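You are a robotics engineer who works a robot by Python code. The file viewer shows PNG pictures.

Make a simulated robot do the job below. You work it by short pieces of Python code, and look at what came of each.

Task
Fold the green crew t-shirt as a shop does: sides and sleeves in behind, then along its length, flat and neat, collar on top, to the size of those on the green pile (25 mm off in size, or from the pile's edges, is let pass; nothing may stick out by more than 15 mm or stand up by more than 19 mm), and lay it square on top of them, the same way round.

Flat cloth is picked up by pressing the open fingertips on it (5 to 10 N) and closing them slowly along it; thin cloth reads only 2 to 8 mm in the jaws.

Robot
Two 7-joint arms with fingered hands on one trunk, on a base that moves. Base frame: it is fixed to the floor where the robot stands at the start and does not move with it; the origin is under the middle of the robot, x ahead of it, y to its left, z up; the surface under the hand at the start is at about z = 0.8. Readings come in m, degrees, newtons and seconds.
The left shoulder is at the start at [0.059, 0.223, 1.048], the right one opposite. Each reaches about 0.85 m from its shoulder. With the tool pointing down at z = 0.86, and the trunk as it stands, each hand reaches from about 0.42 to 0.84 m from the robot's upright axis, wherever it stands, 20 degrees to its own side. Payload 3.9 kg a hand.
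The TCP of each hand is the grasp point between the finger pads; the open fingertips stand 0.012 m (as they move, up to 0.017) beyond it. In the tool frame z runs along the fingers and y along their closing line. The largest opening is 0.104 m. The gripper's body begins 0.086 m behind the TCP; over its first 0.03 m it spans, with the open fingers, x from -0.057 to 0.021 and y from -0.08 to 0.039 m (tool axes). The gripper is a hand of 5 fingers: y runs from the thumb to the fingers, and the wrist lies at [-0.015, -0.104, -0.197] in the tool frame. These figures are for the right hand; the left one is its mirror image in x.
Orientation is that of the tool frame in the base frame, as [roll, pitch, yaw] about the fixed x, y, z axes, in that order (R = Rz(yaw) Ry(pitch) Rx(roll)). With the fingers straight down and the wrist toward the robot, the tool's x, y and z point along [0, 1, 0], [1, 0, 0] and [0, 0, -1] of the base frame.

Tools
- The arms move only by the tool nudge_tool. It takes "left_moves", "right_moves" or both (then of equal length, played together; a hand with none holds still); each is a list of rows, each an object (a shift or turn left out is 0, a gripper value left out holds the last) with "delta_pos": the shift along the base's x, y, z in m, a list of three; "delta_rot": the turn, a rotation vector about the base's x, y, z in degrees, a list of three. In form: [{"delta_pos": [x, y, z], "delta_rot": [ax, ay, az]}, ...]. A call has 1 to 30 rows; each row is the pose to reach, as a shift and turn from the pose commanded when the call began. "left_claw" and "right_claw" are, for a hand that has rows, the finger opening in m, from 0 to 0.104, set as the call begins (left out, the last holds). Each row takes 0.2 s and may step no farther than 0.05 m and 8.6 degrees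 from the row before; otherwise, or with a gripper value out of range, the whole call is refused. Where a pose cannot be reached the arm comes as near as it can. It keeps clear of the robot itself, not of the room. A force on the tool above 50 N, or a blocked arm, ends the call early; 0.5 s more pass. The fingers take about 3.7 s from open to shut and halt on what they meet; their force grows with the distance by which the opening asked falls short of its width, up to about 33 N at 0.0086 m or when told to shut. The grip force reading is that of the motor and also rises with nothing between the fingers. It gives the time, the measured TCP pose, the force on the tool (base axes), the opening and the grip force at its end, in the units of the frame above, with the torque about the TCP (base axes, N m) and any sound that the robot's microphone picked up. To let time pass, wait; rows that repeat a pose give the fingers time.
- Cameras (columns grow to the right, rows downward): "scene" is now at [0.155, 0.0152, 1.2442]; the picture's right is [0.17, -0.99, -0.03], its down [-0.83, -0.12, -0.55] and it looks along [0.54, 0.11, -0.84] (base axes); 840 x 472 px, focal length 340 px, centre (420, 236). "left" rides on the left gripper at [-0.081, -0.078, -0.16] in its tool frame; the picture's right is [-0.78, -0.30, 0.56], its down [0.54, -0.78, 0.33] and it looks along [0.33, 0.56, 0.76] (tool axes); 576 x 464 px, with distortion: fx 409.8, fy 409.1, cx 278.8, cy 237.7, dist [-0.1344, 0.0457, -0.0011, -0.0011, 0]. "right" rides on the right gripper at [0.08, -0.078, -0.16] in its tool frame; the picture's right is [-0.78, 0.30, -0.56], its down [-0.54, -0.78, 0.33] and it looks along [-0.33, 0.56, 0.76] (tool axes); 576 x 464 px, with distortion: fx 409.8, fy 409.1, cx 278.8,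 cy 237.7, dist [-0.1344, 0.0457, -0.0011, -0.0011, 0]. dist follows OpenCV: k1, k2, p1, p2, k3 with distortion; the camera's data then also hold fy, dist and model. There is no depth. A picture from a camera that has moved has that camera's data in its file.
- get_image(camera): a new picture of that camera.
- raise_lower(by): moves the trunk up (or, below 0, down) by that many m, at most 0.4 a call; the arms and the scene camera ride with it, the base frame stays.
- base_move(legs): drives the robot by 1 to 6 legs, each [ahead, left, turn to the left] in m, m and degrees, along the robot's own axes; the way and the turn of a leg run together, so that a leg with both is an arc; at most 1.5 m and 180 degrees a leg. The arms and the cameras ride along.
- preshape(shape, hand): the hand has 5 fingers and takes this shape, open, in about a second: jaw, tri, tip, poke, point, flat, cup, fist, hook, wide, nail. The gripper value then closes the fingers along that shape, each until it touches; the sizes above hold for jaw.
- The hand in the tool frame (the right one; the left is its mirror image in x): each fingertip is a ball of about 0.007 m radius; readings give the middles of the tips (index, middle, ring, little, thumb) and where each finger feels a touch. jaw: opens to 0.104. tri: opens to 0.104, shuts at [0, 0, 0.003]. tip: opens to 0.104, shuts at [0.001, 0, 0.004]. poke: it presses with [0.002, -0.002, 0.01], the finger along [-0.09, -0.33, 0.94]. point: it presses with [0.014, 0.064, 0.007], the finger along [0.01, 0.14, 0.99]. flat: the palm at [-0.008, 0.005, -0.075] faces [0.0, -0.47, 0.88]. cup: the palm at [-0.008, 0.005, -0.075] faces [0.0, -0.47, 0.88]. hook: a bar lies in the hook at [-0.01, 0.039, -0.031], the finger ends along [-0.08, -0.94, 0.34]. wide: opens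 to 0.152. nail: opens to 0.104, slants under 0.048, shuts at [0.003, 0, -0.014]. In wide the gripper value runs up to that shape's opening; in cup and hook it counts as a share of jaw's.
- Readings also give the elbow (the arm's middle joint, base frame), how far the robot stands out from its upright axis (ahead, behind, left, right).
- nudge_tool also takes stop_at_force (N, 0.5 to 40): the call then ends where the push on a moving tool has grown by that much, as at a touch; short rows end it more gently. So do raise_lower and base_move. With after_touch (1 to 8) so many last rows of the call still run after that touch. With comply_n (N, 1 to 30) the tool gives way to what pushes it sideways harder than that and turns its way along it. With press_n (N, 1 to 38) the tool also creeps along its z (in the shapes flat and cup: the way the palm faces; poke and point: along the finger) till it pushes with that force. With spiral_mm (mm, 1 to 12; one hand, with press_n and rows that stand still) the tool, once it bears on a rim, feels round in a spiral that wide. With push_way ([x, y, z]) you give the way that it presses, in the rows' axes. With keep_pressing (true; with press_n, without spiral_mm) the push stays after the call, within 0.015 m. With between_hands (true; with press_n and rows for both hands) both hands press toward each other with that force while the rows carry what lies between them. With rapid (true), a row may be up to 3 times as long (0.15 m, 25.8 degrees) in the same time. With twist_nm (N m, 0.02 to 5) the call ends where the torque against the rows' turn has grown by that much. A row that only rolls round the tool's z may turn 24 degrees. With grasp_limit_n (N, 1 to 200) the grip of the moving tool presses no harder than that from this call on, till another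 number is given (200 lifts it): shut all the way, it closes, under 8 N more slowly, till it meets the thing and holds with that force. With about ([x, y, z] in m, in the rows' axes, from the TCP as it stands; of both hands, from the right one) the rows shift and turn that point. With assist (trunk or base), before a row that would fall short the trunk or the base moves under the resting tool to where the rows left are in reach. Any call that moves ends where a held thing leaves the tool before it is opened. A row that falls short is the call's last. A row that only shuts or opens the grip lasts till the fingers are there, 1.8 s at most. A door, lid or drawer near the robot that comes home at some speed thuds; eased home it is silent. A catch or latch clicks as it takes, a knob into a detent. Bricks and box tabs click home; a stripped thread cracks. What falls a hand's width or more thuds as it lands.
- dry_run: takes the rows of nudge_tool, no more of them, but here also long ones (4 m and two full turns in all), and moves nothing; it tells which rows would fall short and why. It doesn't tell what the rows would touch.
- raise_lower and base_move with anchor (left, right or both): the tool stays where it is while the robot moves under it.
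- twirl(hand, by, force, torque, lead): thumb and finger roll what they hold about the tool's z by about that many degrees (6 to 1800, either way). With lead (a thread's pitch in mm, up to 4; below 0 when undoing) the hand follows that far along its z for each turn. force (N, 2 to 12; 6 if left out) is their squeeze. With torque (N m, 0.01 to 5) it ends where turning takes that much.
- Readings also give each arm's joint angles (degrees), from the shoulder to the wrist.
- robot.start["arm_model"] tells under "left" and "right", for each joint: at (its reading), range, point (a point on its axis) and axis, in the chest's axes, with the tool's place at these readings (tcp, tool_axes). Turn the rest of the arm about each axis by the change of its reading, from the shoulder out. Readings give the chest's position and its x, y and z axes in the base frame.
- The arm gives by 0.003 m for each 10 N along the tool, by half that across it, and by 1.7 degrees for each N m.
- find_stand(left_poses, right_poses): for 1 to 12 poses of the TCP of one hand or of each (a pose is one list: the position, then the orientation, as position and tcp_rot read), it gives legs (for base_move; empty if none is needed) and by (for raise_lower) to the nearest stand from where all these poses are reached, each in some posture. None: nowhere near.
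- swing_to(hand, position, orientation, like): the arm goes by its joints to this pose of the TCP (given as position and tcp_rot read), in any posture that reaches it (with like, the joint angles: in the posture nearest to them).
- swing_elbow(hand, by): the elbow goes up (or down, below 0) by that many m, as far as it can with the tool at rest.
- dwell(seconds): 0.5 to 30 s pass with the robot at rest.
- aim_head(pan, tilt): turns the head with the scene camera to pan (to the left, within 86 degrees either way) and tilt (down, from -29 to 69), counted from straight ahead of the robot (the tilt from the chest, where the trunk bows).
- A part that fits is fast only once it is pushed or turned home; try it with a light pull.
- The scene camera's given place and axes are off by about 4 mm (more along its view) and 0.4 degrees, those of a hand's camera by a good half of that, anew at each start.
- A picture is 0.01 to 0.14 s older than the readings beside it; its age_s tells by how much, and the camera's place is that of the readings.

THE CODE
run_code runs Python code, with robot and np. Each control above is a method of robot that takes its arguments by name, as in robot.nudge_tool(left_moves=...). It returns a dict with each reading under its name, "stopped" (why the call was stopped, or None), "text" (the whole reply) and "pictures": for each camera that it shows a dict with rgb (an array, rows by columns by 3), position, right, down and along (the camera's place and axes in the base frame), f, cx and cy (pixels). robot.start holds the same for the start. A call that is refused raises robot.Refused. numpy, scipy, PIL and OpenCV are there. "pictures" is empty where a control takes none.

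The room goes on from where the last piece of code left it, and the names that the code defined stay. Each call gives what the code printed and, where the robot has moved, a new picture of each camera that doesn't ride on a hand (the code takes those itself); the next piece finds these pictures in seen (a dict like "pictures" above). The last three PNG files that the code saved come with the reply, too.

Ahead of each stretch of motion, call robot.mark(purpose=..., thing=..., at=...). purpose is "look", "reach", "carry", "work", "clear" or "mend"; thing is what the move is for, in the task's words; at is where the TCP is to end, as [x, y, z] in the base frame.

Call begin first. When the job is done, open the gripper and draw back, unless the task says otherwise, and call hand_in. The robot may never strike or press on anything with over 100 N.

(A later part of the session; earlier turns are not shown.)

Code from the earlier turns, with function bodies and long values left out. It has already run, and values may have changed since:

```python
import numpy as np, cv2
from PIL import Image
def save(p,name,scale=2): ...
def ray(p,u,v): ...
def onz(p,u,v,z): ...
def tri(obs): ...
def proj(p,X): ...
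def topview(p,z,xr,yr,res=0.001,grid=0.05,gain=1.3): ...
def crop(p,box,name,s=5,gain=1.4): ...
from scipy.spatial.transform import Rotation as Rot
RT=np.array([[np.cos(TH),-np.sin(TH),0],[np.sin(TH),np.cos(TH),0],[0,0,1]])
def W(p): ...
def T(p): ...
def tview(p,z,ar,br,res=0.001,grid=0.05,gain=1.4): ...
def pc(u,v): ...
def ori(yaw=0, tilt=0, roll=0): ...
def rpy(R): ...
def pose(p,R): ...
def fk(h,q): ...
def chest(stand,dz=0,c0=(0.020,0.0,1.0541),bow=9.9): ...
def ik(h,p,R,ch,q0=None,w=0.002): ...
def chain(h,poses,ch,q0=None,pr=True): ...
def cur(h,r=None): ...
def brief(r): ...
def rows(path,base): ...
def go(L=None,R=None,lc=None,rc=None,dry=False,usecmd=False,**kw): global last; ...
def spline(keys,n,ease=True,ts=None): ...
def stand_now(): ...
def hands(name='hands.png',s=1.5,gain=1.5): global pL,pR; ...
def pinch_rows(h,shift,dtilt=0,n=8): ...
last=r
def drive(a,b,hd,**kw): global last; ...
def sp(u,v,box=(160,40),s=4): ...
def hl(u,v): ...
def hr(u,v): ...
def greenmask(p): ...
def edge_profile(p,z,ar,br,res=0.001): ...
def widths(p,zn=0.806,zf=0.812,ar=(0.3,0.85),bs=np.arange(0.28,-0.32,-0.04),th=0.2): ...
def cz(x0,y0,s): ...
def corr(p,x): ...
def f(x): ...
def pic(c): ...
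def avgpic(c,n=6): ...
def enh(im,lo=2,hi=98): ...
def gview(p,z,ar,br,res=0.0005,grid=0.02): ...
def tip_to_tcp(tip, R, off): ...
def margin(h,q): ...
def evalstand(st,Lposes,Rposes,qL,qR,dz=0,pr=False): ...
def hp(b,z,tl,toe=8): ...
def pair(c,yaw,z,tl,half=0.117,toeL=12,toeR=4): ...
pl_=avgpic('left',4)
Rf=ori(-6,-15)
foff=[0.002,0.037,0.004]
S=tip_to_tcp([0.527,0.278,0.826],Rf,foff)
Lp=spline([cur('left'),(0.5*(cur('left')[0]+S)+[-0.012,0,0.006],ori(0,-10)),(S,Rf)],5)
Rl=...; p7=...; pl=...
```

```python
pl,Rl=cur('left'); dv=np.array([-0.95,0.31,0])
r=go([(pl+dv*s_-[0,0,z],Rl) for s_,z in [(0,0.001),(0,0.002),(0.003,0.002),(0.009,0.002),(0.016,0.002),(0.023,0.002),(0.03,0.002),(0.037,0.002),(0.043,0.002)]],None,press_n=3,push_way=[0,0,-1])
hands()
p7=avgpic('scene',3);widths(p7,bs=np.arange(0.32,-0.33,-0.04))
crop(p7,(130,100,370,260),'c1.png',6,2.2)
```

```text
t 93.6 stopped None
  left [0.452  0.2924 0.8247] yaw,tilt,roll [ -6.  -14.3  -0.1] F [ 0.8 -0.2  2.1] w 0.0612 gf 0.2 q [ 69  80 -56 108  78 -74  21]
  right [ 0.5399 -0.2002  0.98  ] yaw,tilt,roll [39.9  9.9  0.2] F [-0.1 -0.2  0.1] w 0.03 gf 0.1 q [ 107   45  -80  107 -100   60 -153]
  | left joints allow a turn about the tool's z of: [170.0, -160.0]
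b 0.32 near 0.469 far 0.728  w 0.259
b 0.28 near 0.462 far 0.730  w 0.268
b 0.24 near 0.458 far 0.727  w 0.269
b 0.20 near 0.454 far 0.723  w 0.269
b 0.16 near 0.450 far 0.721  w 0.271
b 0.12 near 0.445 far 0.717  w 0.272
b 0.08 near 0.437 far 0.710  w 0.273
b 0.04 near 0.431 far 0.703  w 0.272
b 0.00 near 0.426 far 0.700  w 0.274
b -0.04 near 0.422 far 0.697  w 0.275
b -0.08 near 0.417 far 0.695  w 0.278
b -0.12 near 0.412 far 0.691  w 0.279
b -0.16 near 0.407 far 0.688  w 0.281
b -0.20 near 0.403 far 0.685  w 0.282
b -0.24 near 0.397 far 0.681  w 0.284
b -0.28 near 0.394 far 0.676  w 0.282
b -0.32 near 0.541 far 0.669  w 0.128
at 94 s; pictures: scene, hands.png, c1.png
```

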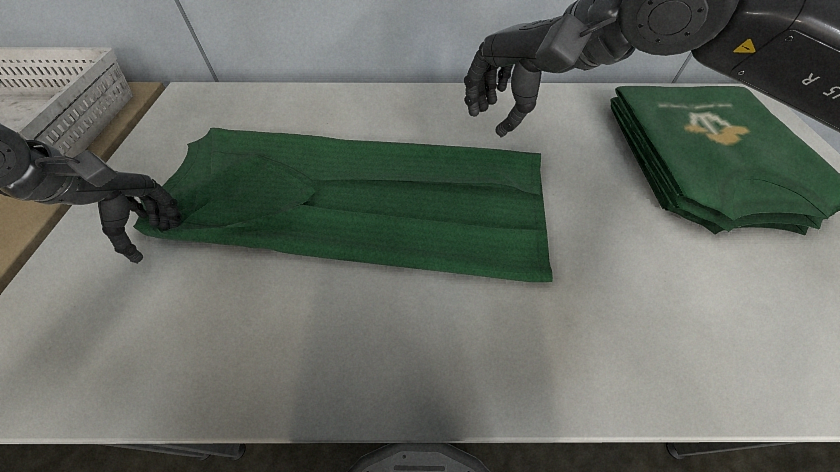

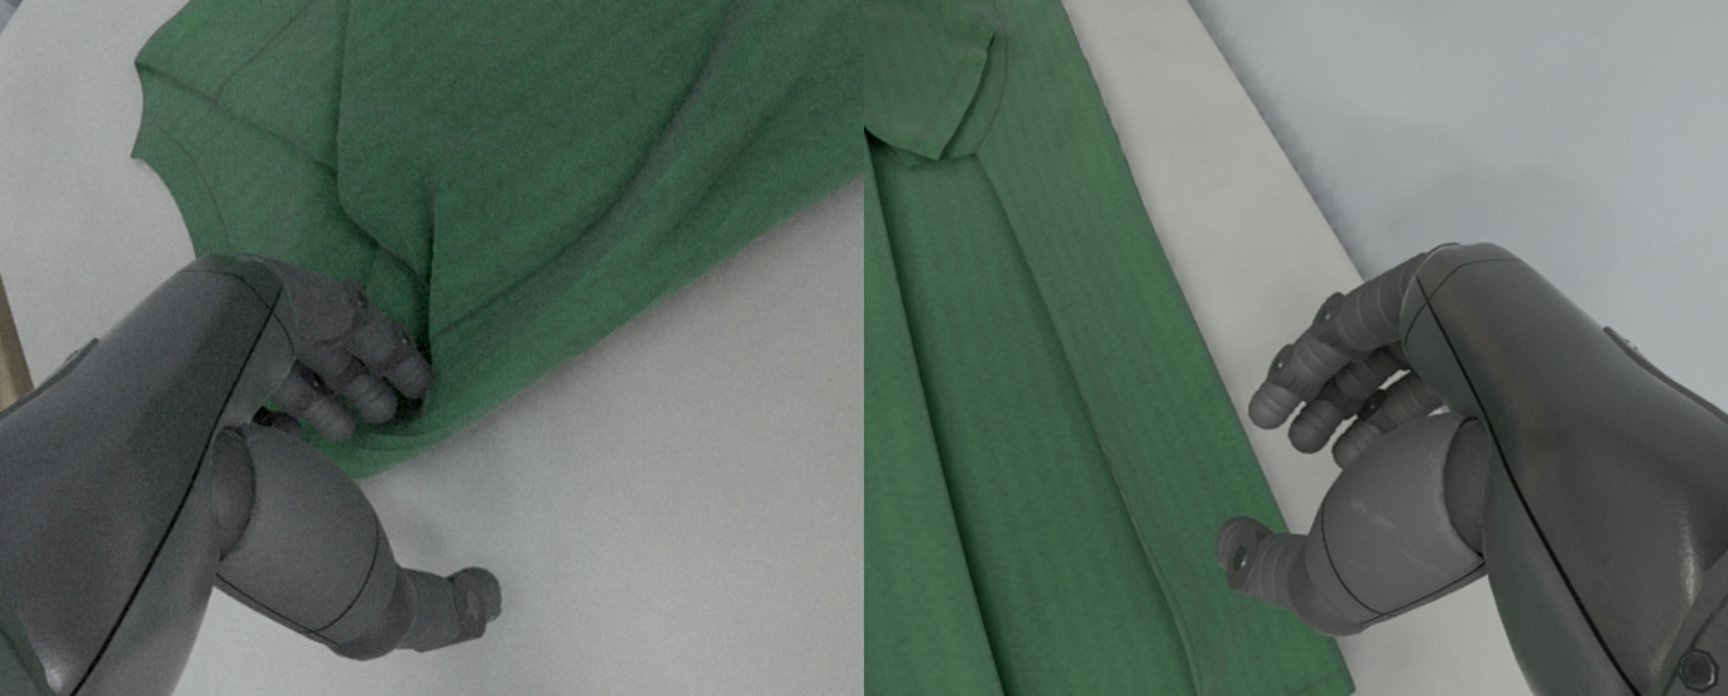

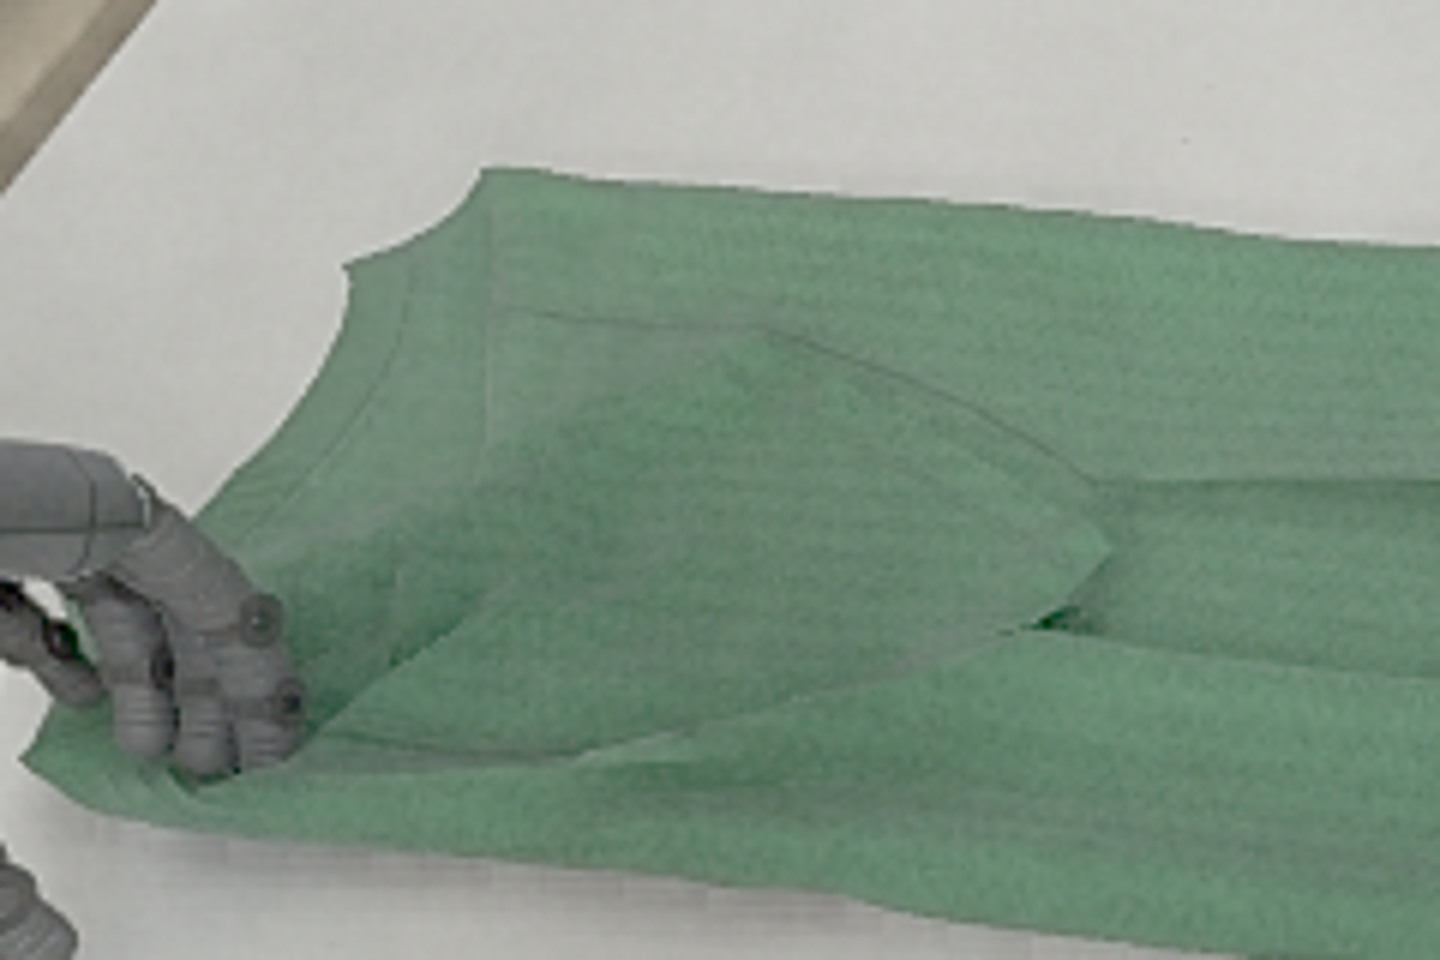

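```python
robot.mark(purpose="clear",thing="green crew t-shirt",at=[float(x) for x in W([0.42,0.24,0.91])])
pl,Rl=cur('left')
r=go(spline([(pl,Rl),(pl+[0,0,0.025],Rl),([0.43,0.25,0.91],ori(4,-6))],5),None,0.05)
hands()
p7=avgpic('scene',4);widths(p7,bs=np.arange(0.32,-0.33,-0.04))
Image.fromarray(gview(p7,0.807,(0.35,0.78),(-0.38,0.40),0.0005)).save('tv.png')
```

```text
t 95.5 stopped None
  left [0.4295 0.2499 0.9081] yaw,tilt,roll [ 4.2 -6.6  0.1] F [-0.2  0.2 -0.5] w 0.0484 gf 0.1 q [ 75  82 -49 123  75 -83  43]
  right [ 0.5401 -0.2     0.9799] yaw,tilt,roll [39.9  9.9  0.2] F [-0.2  0.  -0.1] w 0.03 gf 0.1 q [ 107   45  -80  107 -100   60 -153]
  | left joints allow a turn about the tool's z of: [200.0, -140.0]
b 0.32 near 0.468 far 0.733  w 0.265
b 0.28 near 0.462 far 0.728  w 0.266
b 0.24 near 0.459 far 0.726  w 0.267
b 0.20 near 0.455 far 0.722  w 0.267
b 0.16 near 0.450 far 0.719  w 0.269
b 0.12 near 0.445 far 0.715  w 0.270
b 0.08 near 0.436 far 0.710  w 0.274
b 0.04 near 0.431 far 0.702  w 0.271
b 0.00 near 0.426 far 0.700  w 0.274
b -0.04 near 0.422 far 0.697  w 0.275
b -0.08 near 0.417 far 0.695  w 0.278
b -0.12 near 0.412 far 0.690  w 0.278
b -0.16 near 0.408 far 0.688  w 0.280
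b -0.20 near 0.403 far 0.685  w 0.282
b -0.24 near 0.397 far 0.680  w 0.283
b -0.28 near 0.393 far 0.676  w 0.283
b -0.32 near 0.541 far 0.669  w 0.128
at 96 s; pictures: scene, hands.png, tv.png
```

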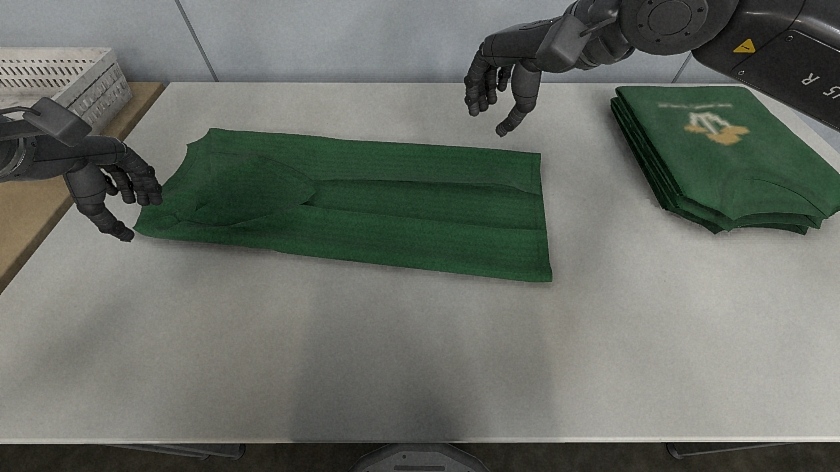

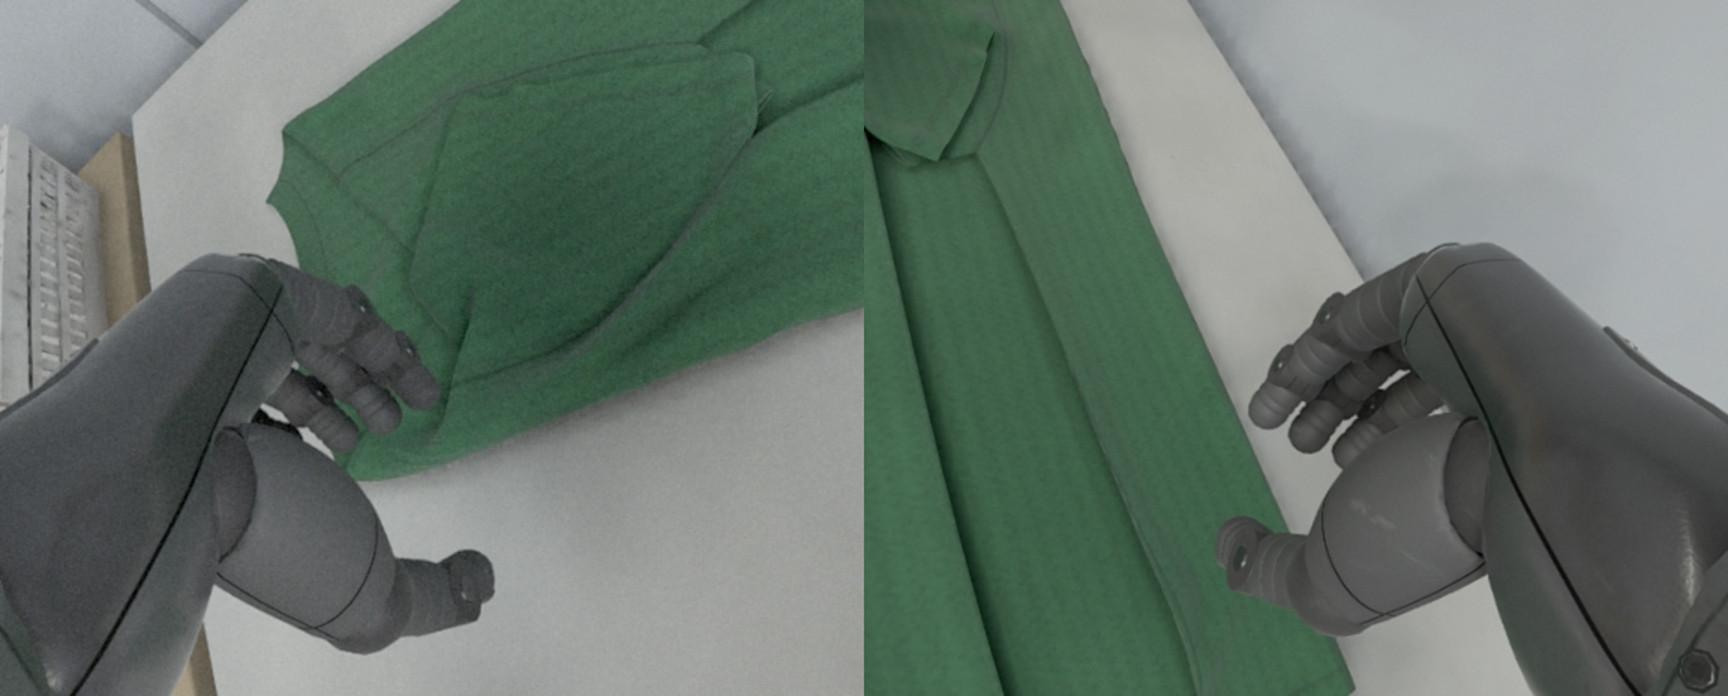

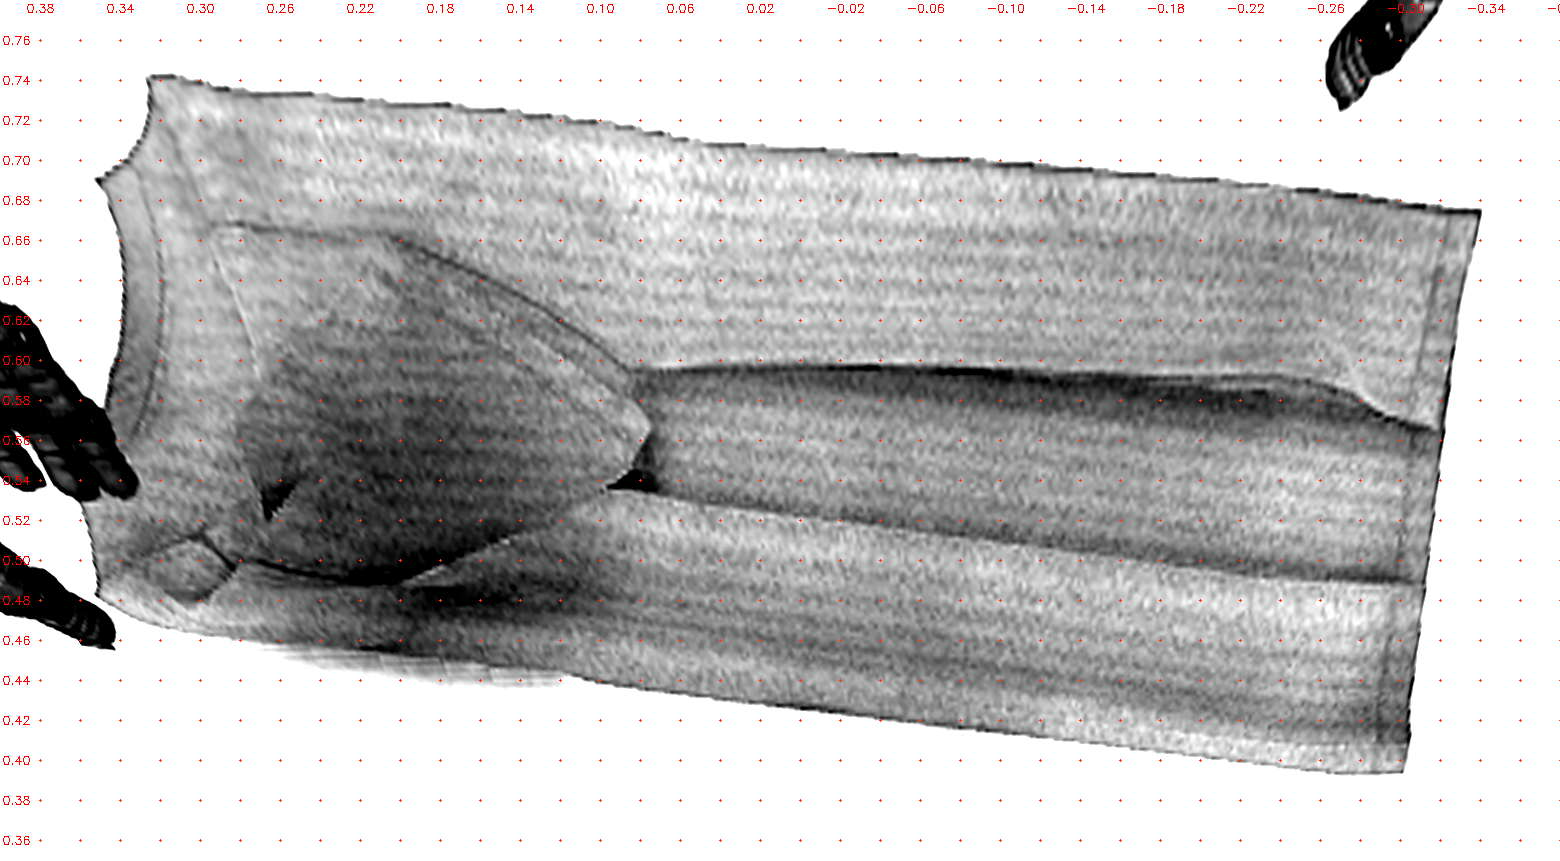

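```python
c0_=np.array([0.538,-0.281])
(PL,RL),(PR,RR)=pair(c0_,83.5,0.815,0)
robot.mark(purpose="reach",thing="green crew t-shirt, hem corners",at=[float(x) for x in W(PR)])
r=drive(0.03,-0.37,37)
ch=chest(stand_now())
for seed in ([95,40,-75,90,70,-65,-20],[100,35,-85,90,65,-60,-10]):
    qR=chain('right',[(PR+[0,0,0.10],RR),(PR,RR)],ch,seed)
chain('left',[(PL+[0,0,0.06],RL),(PL,RL)],ch,last['left_joint angles'])
print(last['stands out'])
```

```text
leg [-0.04629554314767332, -0.25549766208039953, 37.0]
t 98.1 stopped None
  left [0.1626 0.1845 0.9084] yaw,tilt,roll [40.5 -6.7  0. ] F [-0.3 -0.  -0.1] w 0.0484 gf 0.0 q [ 75  82 -49 123  75 -83  43]
  right [ 0.5182 -0.1126  0.98  ] yaw,tilt,roll [76.2  9.9  0.2] F [ 0.  -0.4  0.5] w 0.03 gf 0.1 q [ 107   45  -79  107 -100   60 -153]
stand (np.float64(0.02754015175084044), np.float64(-0.36848743539168427), 36.400000000000006)
right [ 0.654 -0.294  0.915] err 0.0mm 0.0deg [ 91  63 -65  89 101 -73 -26] elbow [ 0.51 -0.64  1.03]
right [ 0.654 -0.294  0.815] err 0.0mm 0.0deg [ 80  64 -69  90  99 -60 -31] elbow [ 0.5  -0.65  1.  ]
right [ 0.654 -0.294  0.915] err 0.0mm 0.0deg [ 96  64 -73  89 104 -70 -27] elbow [ 0.51 -0.65  1.04]
right [ 0.654 -0.294  0.815] err 0.0mm 0.0deg [ 85  65 -77  90 102 -58 -32] elbow [ 0.5  -0.65  1.01]
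left [ 0.422 -0.268  0.875] err 0.0mm 0.0deg [ 109  -20  -92   89   75 -114  139] elbow [ 0.26 -0.08  1.1 ]
left [ 0.422 -0.268  0.815] err 0.0mm 0.0deg [ 103  -20  -99   88   71 -110  141] elbow [ 0.26 -0.09  1.06]
[0.61, 0.42, 0.62, 0.51]
at 98 s; pictures: scene
```

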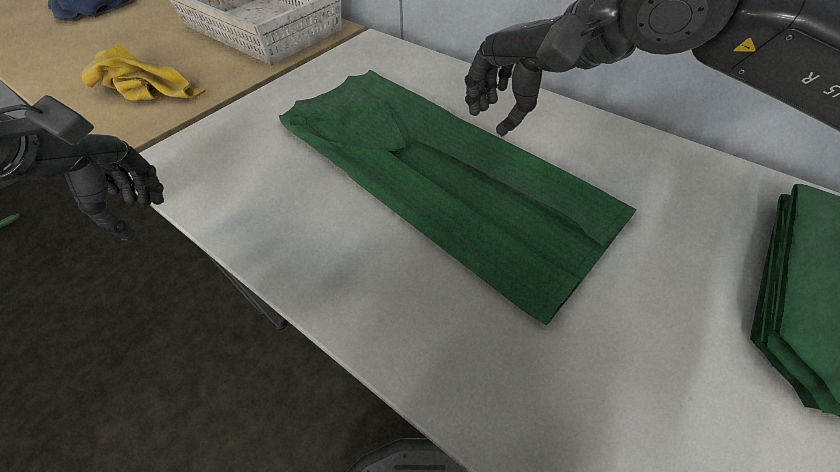

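```python
ps=pose(PR+[0,0,0.085],RR)
r=robot.swing_to(hand='right',position=ps[:3],orientation=ps[3:],like=[91,63,-65,89,101,-73,-26]); last=r; brief(r); print(T(r['right_elbow']))
seq=[pair(c0_,83.5,0.835,0,toeL=18),pair(c0_,83.5,0.812,0,toeL=18),pair((0.53,-0.27),82,0.96,0,toeL=18),pair((0.52,-0.25),81,1.10,0,toeL=18),pair((0.54,-0.13),81,0.98,-8,toeL=18),pair((0.56,-0.01),81,0.85,-12,toeL=18)]
Lw=[([0.30,0.0,0.92],ori(52,-3)),([0.40,-0.2,0.885],ori(63,0))]+[s_[0] for s_ in seq]; Rw=[cur('right')]*2+[s_[1] for s_ in seq]
d=go(Lw,Rw,dry=True)
```

```text
t 103.5 stopped None
  left [0.1628 0.1842 0.9084] yaw,tilt,roll [40.5 -6.7  0.1] F [-0.4 -0.2  0. ] w 0.0484 gf 0.0 q [ 75  82 -49 123  75 -83  43]
  right [ 0.6545 -0.2944  0.9004] yaw,tilt,roll [87.4  0.1 -0. ] F [-0.1 -0.5 -0.2] w 0.0304 gf 0.1 q [ 86  63 -61  90 100 -73 -27]
[ 0.5049 -0.646   1.017 ]
right hand would fall short: row 8 (row 8: the arm is stretched; short by 0.014 m and 0.0 degrees; the last pose is in reach with the trunk moved by -0.05 m; with assist the robot looks for a place from which the rows are in reach)
left fingertips at the last pose, as now bent (base frame): [[0.449, 0.119, 0.84], [0.433, 0.124, 0.839], [0.417, 0.129, 0.842], [0.404, 0.138, 0.853], [0.425, 0.06, 0.854]]
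right fingertips at the last pose, as now bent (base frame): [[0.66, 0.119, 0.841], [0.677, 0.121, 0.841], [0.694, 0.124, 0.844], [0.709, 0.13, 0.855], [0.671, 0.076, 0.851]]
at 104 s; pictures: scene
```

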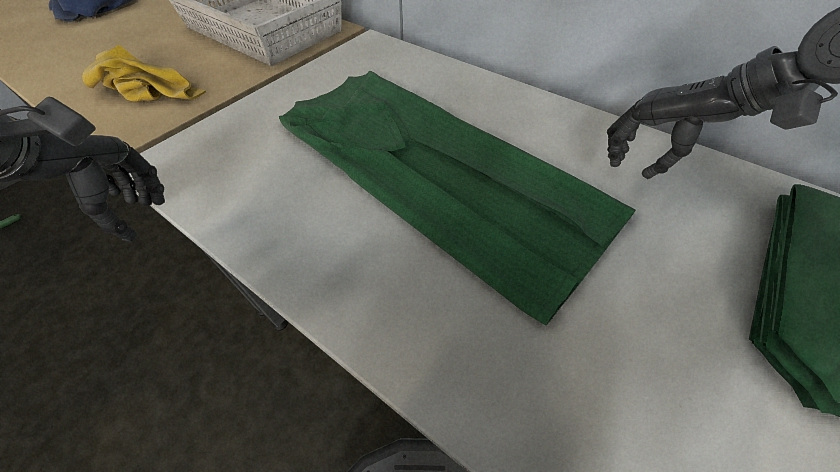

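```python
c0_=np.array([0.5385,-0.277])
(PL,RL),(PR,RR)=pair(c0_,83.5,0.838,0,toeL=15,half=0.116)
Lp=spline([cur('left'),([0.30,0.0,0.915],ori(53,-3)),([0.405,-0.21,0.88],ori(66,0)),(PL,RL)],17)
Rp=spline([cur('right'),(PR,RR)],17)
d=go(Lp,Rp,dry=True)
if 'every row' in d['text']:
    r=go(Lp,Rp,0.05,0.05)
    hands()
    a=tview(pL,0.807,(0.33,0.58),(-0.38,-0.13),0.0004,0.02);b=tview(pR,0.807,(0.50,0.75),(-0.40,-0.15),0.0004,0.02)
    Image.fromarray(np.hstack([a[:625],b[:625]])).save('tv.png')
    for h in ('left','right'):
        p,R=cur(h); print(h,[np.round(p+T(R@np.array(t)),3).tolist() for t in last[h+'_fingertips']])
```

```text
every row is in reach
left fingertips at the last pose, as now bent (base frame): [[0.477, -0.149, 0.834], [0.46, -0.146, 0.834], [0.443, -0.143, 0.838], [0.43, -0.138, 0.85], [0.459, -0.212, 0.835]]
right fingertips at the last pose, as now bent (base frame): [[0.687, -0.142, 0.834], [0.704, -0.139, 0.834], [0.721, -0.136, 0.838], [0.735, -0.131, 0.85], [0.7, -0.185, 0.835]]
t 107.6 stopped None
  left [ 0.4234 -0.2648  0.8384] yaw,tilt,roll [68.4 -0.1  0. ] F [-0.2  0.  -0.1] w 0.0484 gf 0.0 q [ 110  -19  -98   91   76 -107  140]
  right [ 0.6541 -0.2903  0.837 ] yaw,tilt,roll [87.4  0.1 -0. ] F [ 0.1 -0.3 -0.3] w 0.0491 gf 0.0 q [ 80  63 -65  91  98 -64 -29]
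  | left joints allow a turn about the tool's z of: [230.0, -20.0]
  | right joints allow a turn about the tool's z of: [210.0, -140.0]
left [[0.44, -0.237, 0.834], [0.424, -0.231, 0.834], [0.409, -0.225, 0.838], [0.397, -0.217, 0.851], [0.411, -0.296, 0.836]]
right [[0.65, -0.258, 0.833], [0.666, -0.259, 0.832], [0.684, -0.258, 0.837], [0.699, -0.258, 0.849], [0.652, -0.323, 0.834]]
at 108 s; pictures: scene, hands.png, tv.png
```

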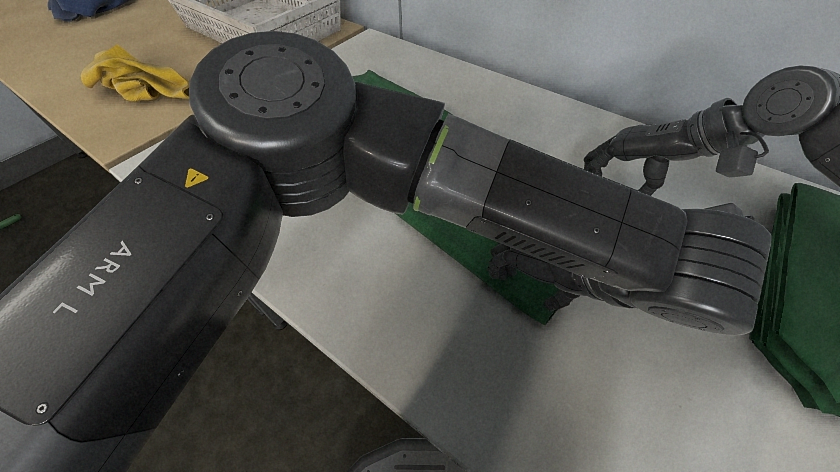

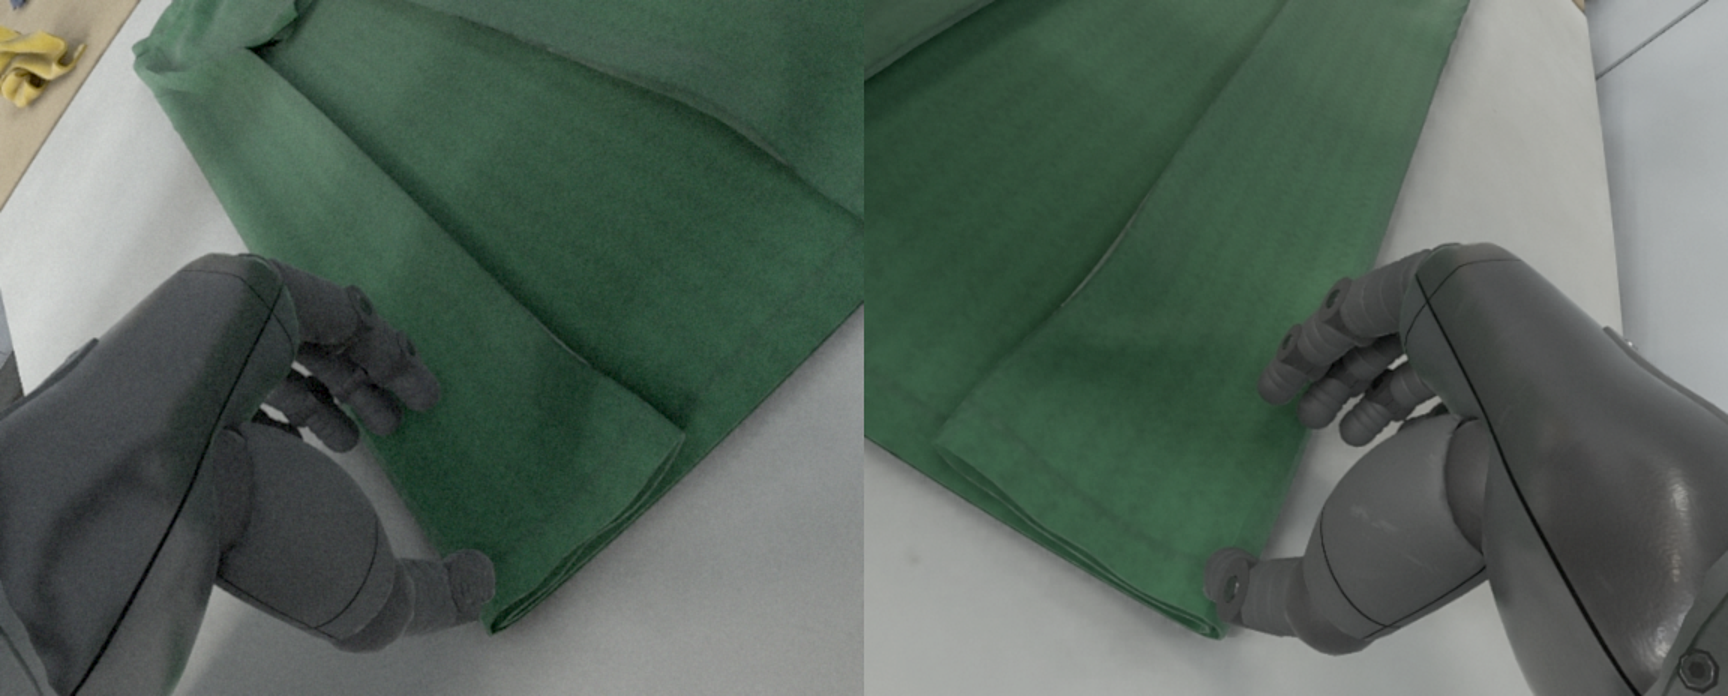

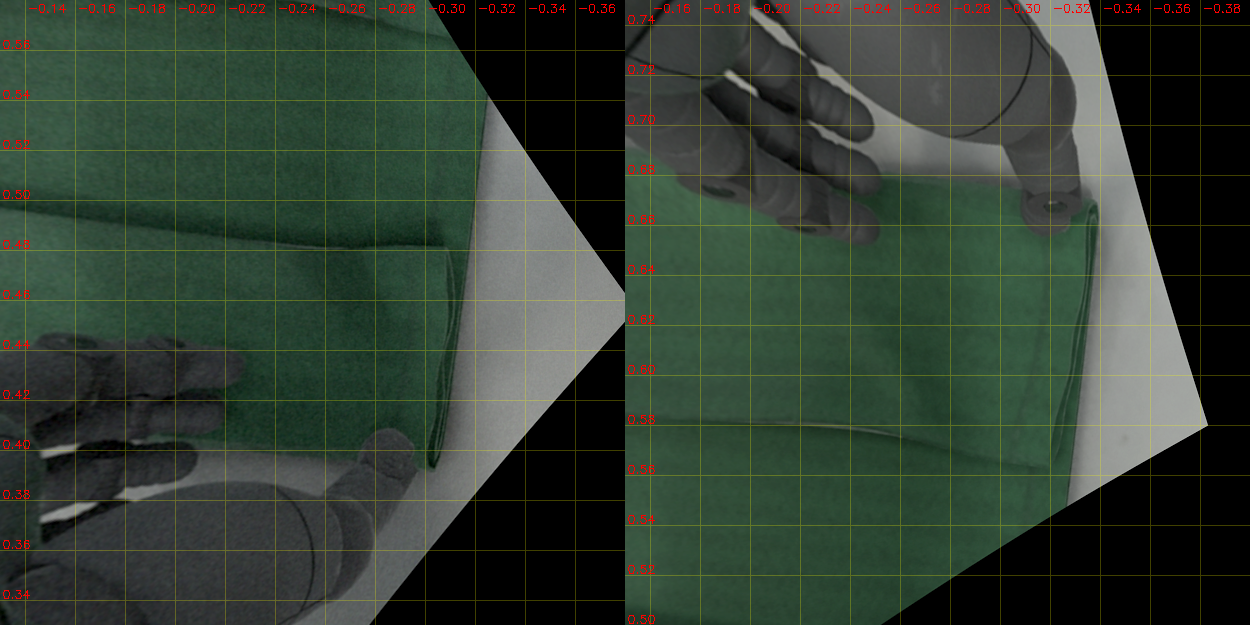

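```python
pl,Rl=cur('left');pr,Rr=cur('right')
dz=[0.005,0.010]+[0.010]*5
r=go([(pl-[0,0,z],Rl) for z in dz],[(pr-[0,0,z],Rr) for z in dz],press_n=8)
def share(h,r=None):
    r=r or last; p,R=cur(h,r); F=R.T@np.array(r[h+'_ft_force']); M=R.T@np.array(r[h+'_moment'])
    print(h,'tool F',np.round(F,1),'M',np.round(M,3),'centre of push y',round(M[0]/F[2],4) if abs(F[2])>0.5 else None)
    return M[0]/F[2] if abs(F[2])>0.5 else 0
yl=share('left');yr=share('right')
```

```text
t 109.3 stopped None
  left [ 0.4237 -0.2649  0.8156] yaw,tilt,roll [68.4 -0.2 -0.1] F [0.  0.1 7.8] w 0.0488 gf 0.0 q [ 107  -20 -101   90   74 -105  140]
  right [ 0.6541 -0.29    0.8151] yaw,tilt,roll [87.3  0.3 -0.3] F [ 0.  -0.8  8.7] w 0.0491 gf 0.0 q [ 78  63 -65  91  97 -61 -30]
  | left joints allow a turn about the tool's z of: [230.0, -20.0]
  | right joints allow a turn about the tool's z of: [190.0, -140.0]
left tool F [ 0.   0.1 -7.8] M [ 0.061 -0.001  0.01 ] centre of push y -0.0078
right tool F [-0.1 -0.8 -8.7] M [ 0.029 -0.057  0.05 ] centre of push y -0.0033
at 109 s; pictures: scene
```

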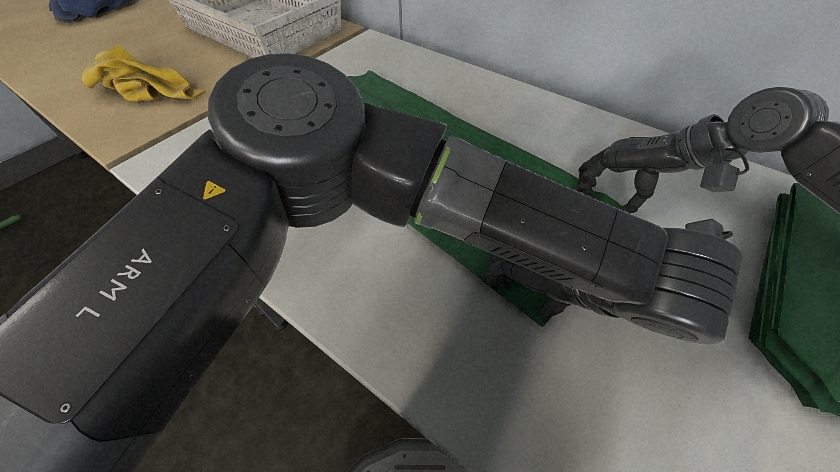

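```python
robot.mark(purpose="work",thing="green crew t-shirt, pinch the hem corners",at=[float(x) for x in W([0.656,-0.268,0.815])])
ax=np.array([np.cos(np.radians(83.5)),np.sin(np.radians(83.5)),0])
r=go(pinch_rows('left',0.021*ax,0,10),pinch_rows('right',0.021*ax,0,10),0.0,0.0,press_n=8)
print(r['left_fingertips'],r['right_fingertips'])
hands()
```

```text
t 112.0 stopped None
  left [ 0.4266 -0.2444  0.8154] yaw,tilt,roll [68.4 -0.1 -0.1] F [-0.5  0.1  6.5] w 0.0 gf 33.0 q [ 107  -17 -101   92   73 -104  139]
  right [ 0.6567 -0.2689  0.8151] yaw,tilt,roll [87.5  0.3 -0.2] F [-0.9 -0.5  6.9] w 0.0016 gf 33.2 q [ 78  60 -65  88  96 -62 -29]
  | left joints allow a turn about the tool's z of: [240.0, -30.0]
  | right joints allow a turn about the tool's z of: [200.0, -130.0]
[[-0.0058, 0.0044, 0.004], [0.0108, 0.0038, 0.0042], [0.028, -0.0002, 0.001], [0.042, 0.0018, -0.0119], [0.0003, -0.0141, 0.0031]] [[0.0059, 0.002, 0.0043], [-0.0122, 0.0032, 0.0036], [-0.0279, 0.0003, 0.0007], [-0.0431, 0.0022, -0.0127], [-0.0013, -0.0169, 0.0026]]
at 113 s; pictures: scene, hands.png
```

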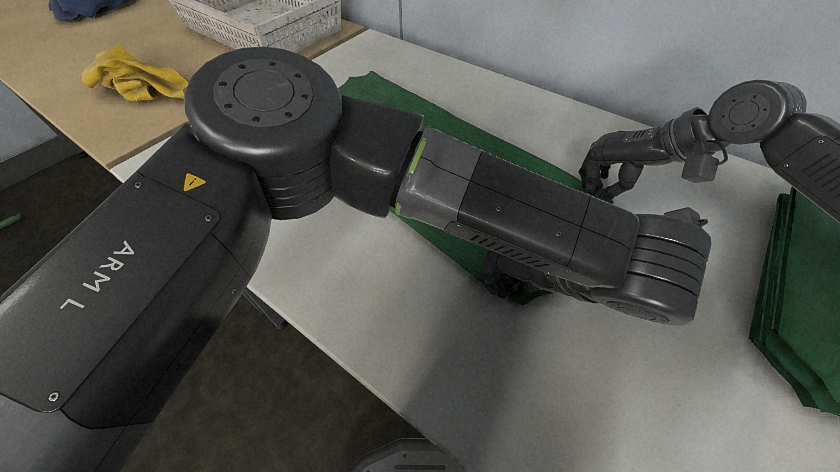

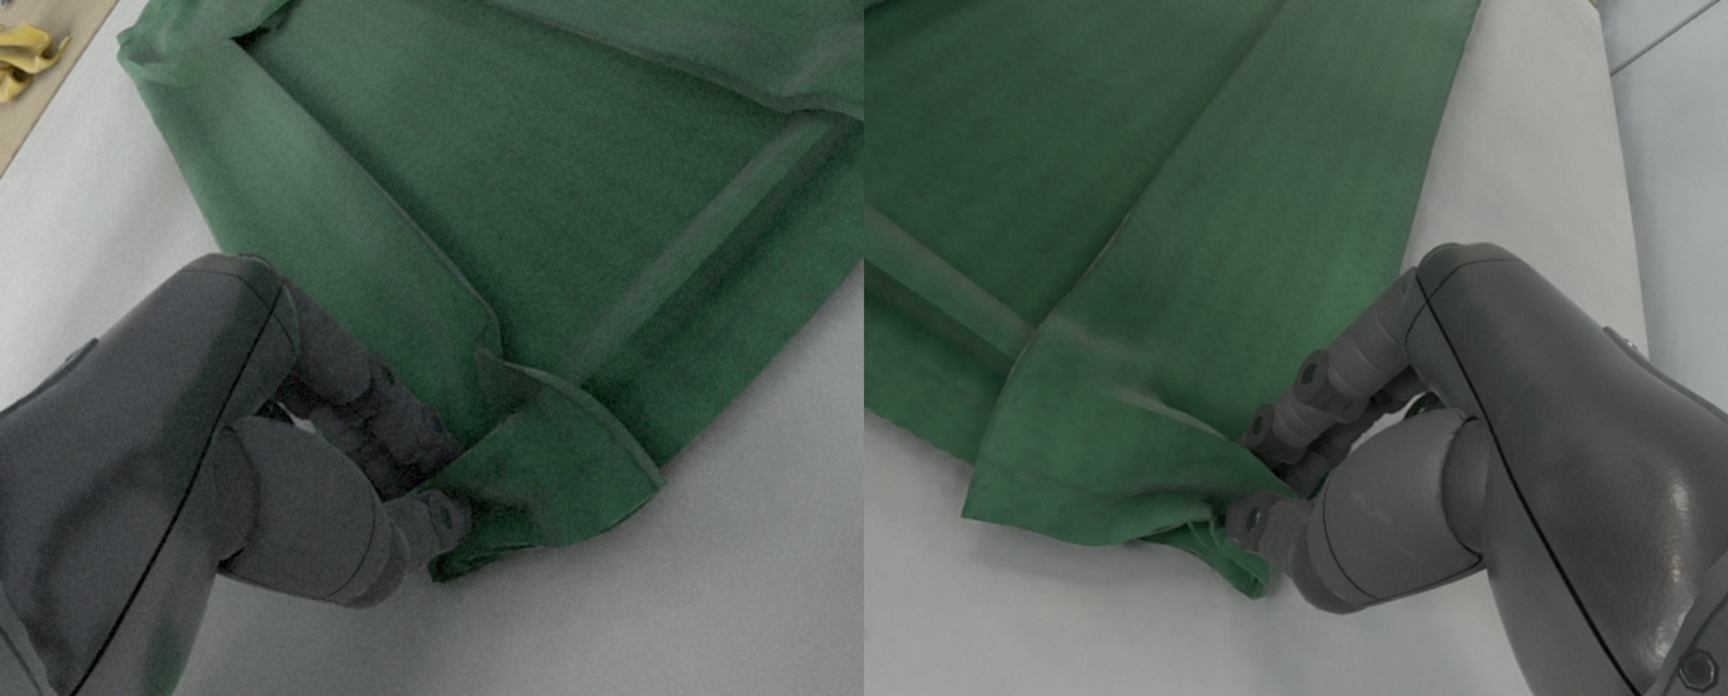

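```python
robot.mark(purpose="work",thing="green crew t-shirt, fold along its length",at=[float(x) for x in W([0.69,0.10,0.85])])
def rigid(d,dyaw=0,dtilt=0,yaw0=83.5,spread=0,base=None):
    # move both hands as one: shift d of the midpoint, turn about up, tilt about the line between the hands
    (pl,Rl),(pr,Rr)=base or (cur('left'),cur('right')); m=0.5*(pl+pr)
    Rz=Rot.from_euler('z',dyaw,degrees=True).as_matrix()
    n=np.array([np.sin(np.radians(yaw0)),-np.cos(np.radians(yaw0)),0])
    Rt=Rot.from_rotvec(n*np.radians(dtilt)).as_matrix()
    M=RT@Rz@Rt@RT.T
    return (m+d+Rz@(pl-m-n*spread/2),M@Rl),(m+d+Rz@(pr-m+n*spread/2),M@Rr)
def both(keys,n,**kw):
    return spline([cur('left')]+[k[0] for k in keys],n,**kw),spline([cur('right')]+[k[1] for k in keys],n,**kw)
K=[rigid(np.array([-0.002,0.004,0.07]),0,0,spread=0.002),rigid(np.array([-0.008,0.004,0.18]),-1,0,spread=0.004),rigid(np.array([-0.014,0.004,0.275]),-1.5,0,spread=0.004)]
Lp,Rp=both(K,14)
d=go(Lp,Rp,dry=True)
if 'every row' in d['text']:
    r=go(Lp,Rp); hands()
```

```text
every row is in reach
left fingertips at the last pose, as now bent (base frame): [[0.453, -0.152, 1.083], [0.434, -0.149, 1.084], [0.419, -0.149, 1.088], [0.406, -0.144, 1.1], [0.444, -0.167, 1.085]]
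right fingertips at the last pose, as now bent (base frame): [[0.675, -0.142, 1.082], [0.693, -0.139, 1.081], [0.71, -0.139, 1.085], [0.725, -0.136, 1.098], [0.685, -0.158, 1.083]]
t 117.0 stopped None
  left [ 0.4097 -0.2354  1.0878] yaw,tilt,roll [66.9  0.2  0.1] F [-0.   0.3 -0.4] w 0.0 gf 33.2 q [ 148  -10  -92   81  106 -106  116]
  right [ 0.644  -0.2687  1.0858] yaw,tilt,roll [86.4 -0.3  0. ] F [-0.4 -0.1 -0.8] w 0.0 gf 32.7 q [110  49 -59  76 100 -94 -18]
  | left joints allow a turn about the tool's z of: [200.0, -10.0]
  | right joints allow a turn about the tool's z of: [160.0, -50.0]
at 117 s; pictures: scene, hands.png
```

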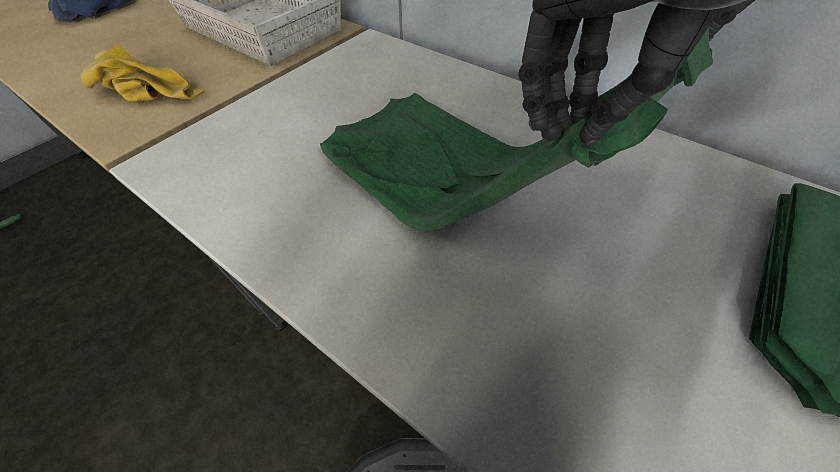

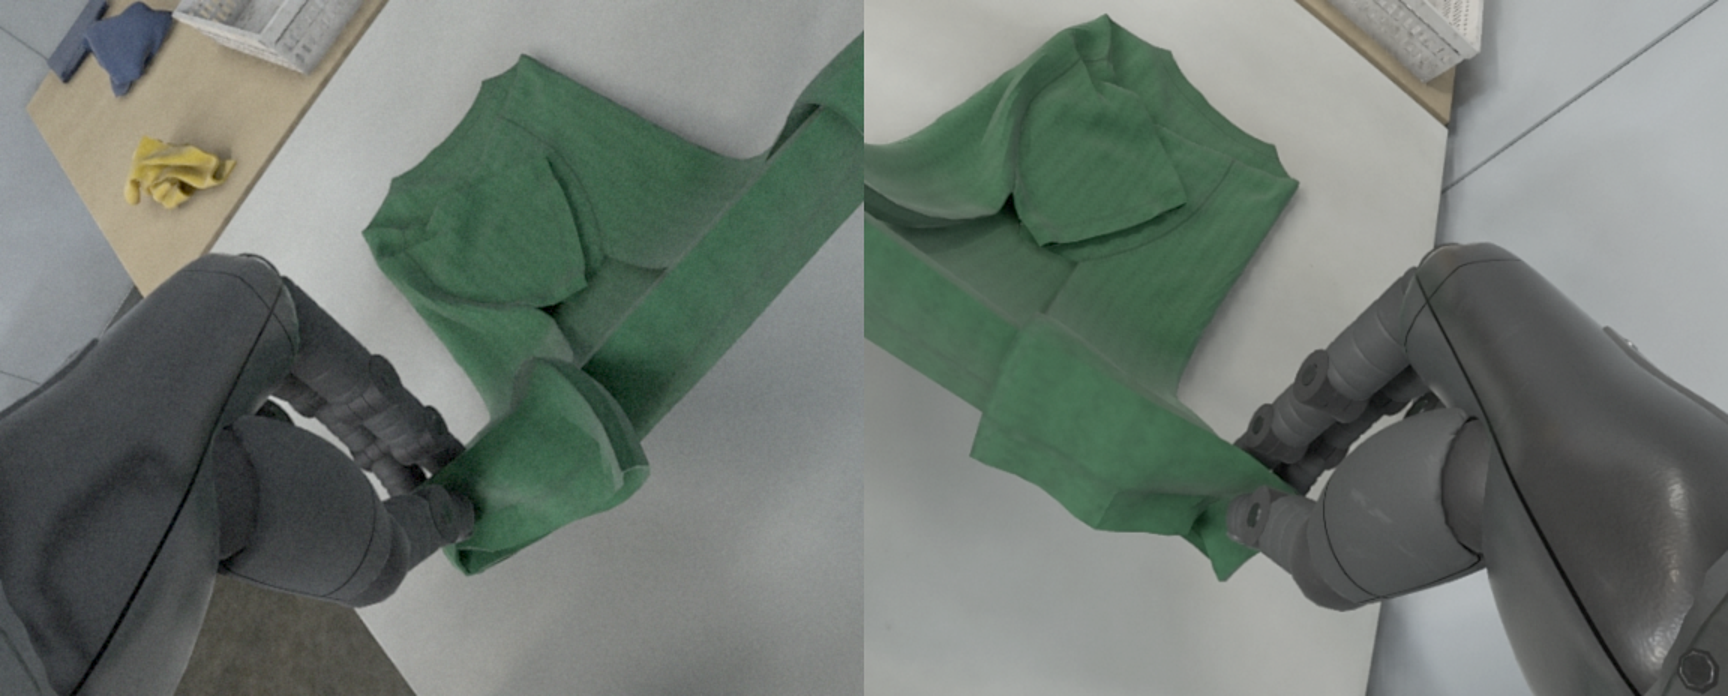

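```python
p8=pic('scene')
for n,(s_,l_,r_) in {'colN':((337,126),(392,179),(1171,52)),'colF':((391,100),(482,81),(1275,145)),'shN':((320,145),(362,232),(1107,14)),'shF':((415,93.5),(523,54),(1299,181))}.items():
    X,res=tri([(p8,*s_),(pL,*hl(*l_)),(pR,*hr(*r_))]);print(n,T(X),np.round(res,4))
Image.fromarray(tview(p8,0.806,(0.3,0.8),(-0.3,0.4),0.0006,0.05,1.8)).save('tv.png')
```

```text
colN [0.5372 0.2307 0.8035] [0.0009 0.0027 0.0022]
colF [0.6838 0.2073 0.8018] [0.002  0.0025 0.0019]
shN [0.4668 0.2042 0.8138] [0.0011 0.002  0.0016]
shF [0.7208 0.1661 0.8145] [0.0015 0.0016 0.0019]
at 117 s; pictures: tv.png
```

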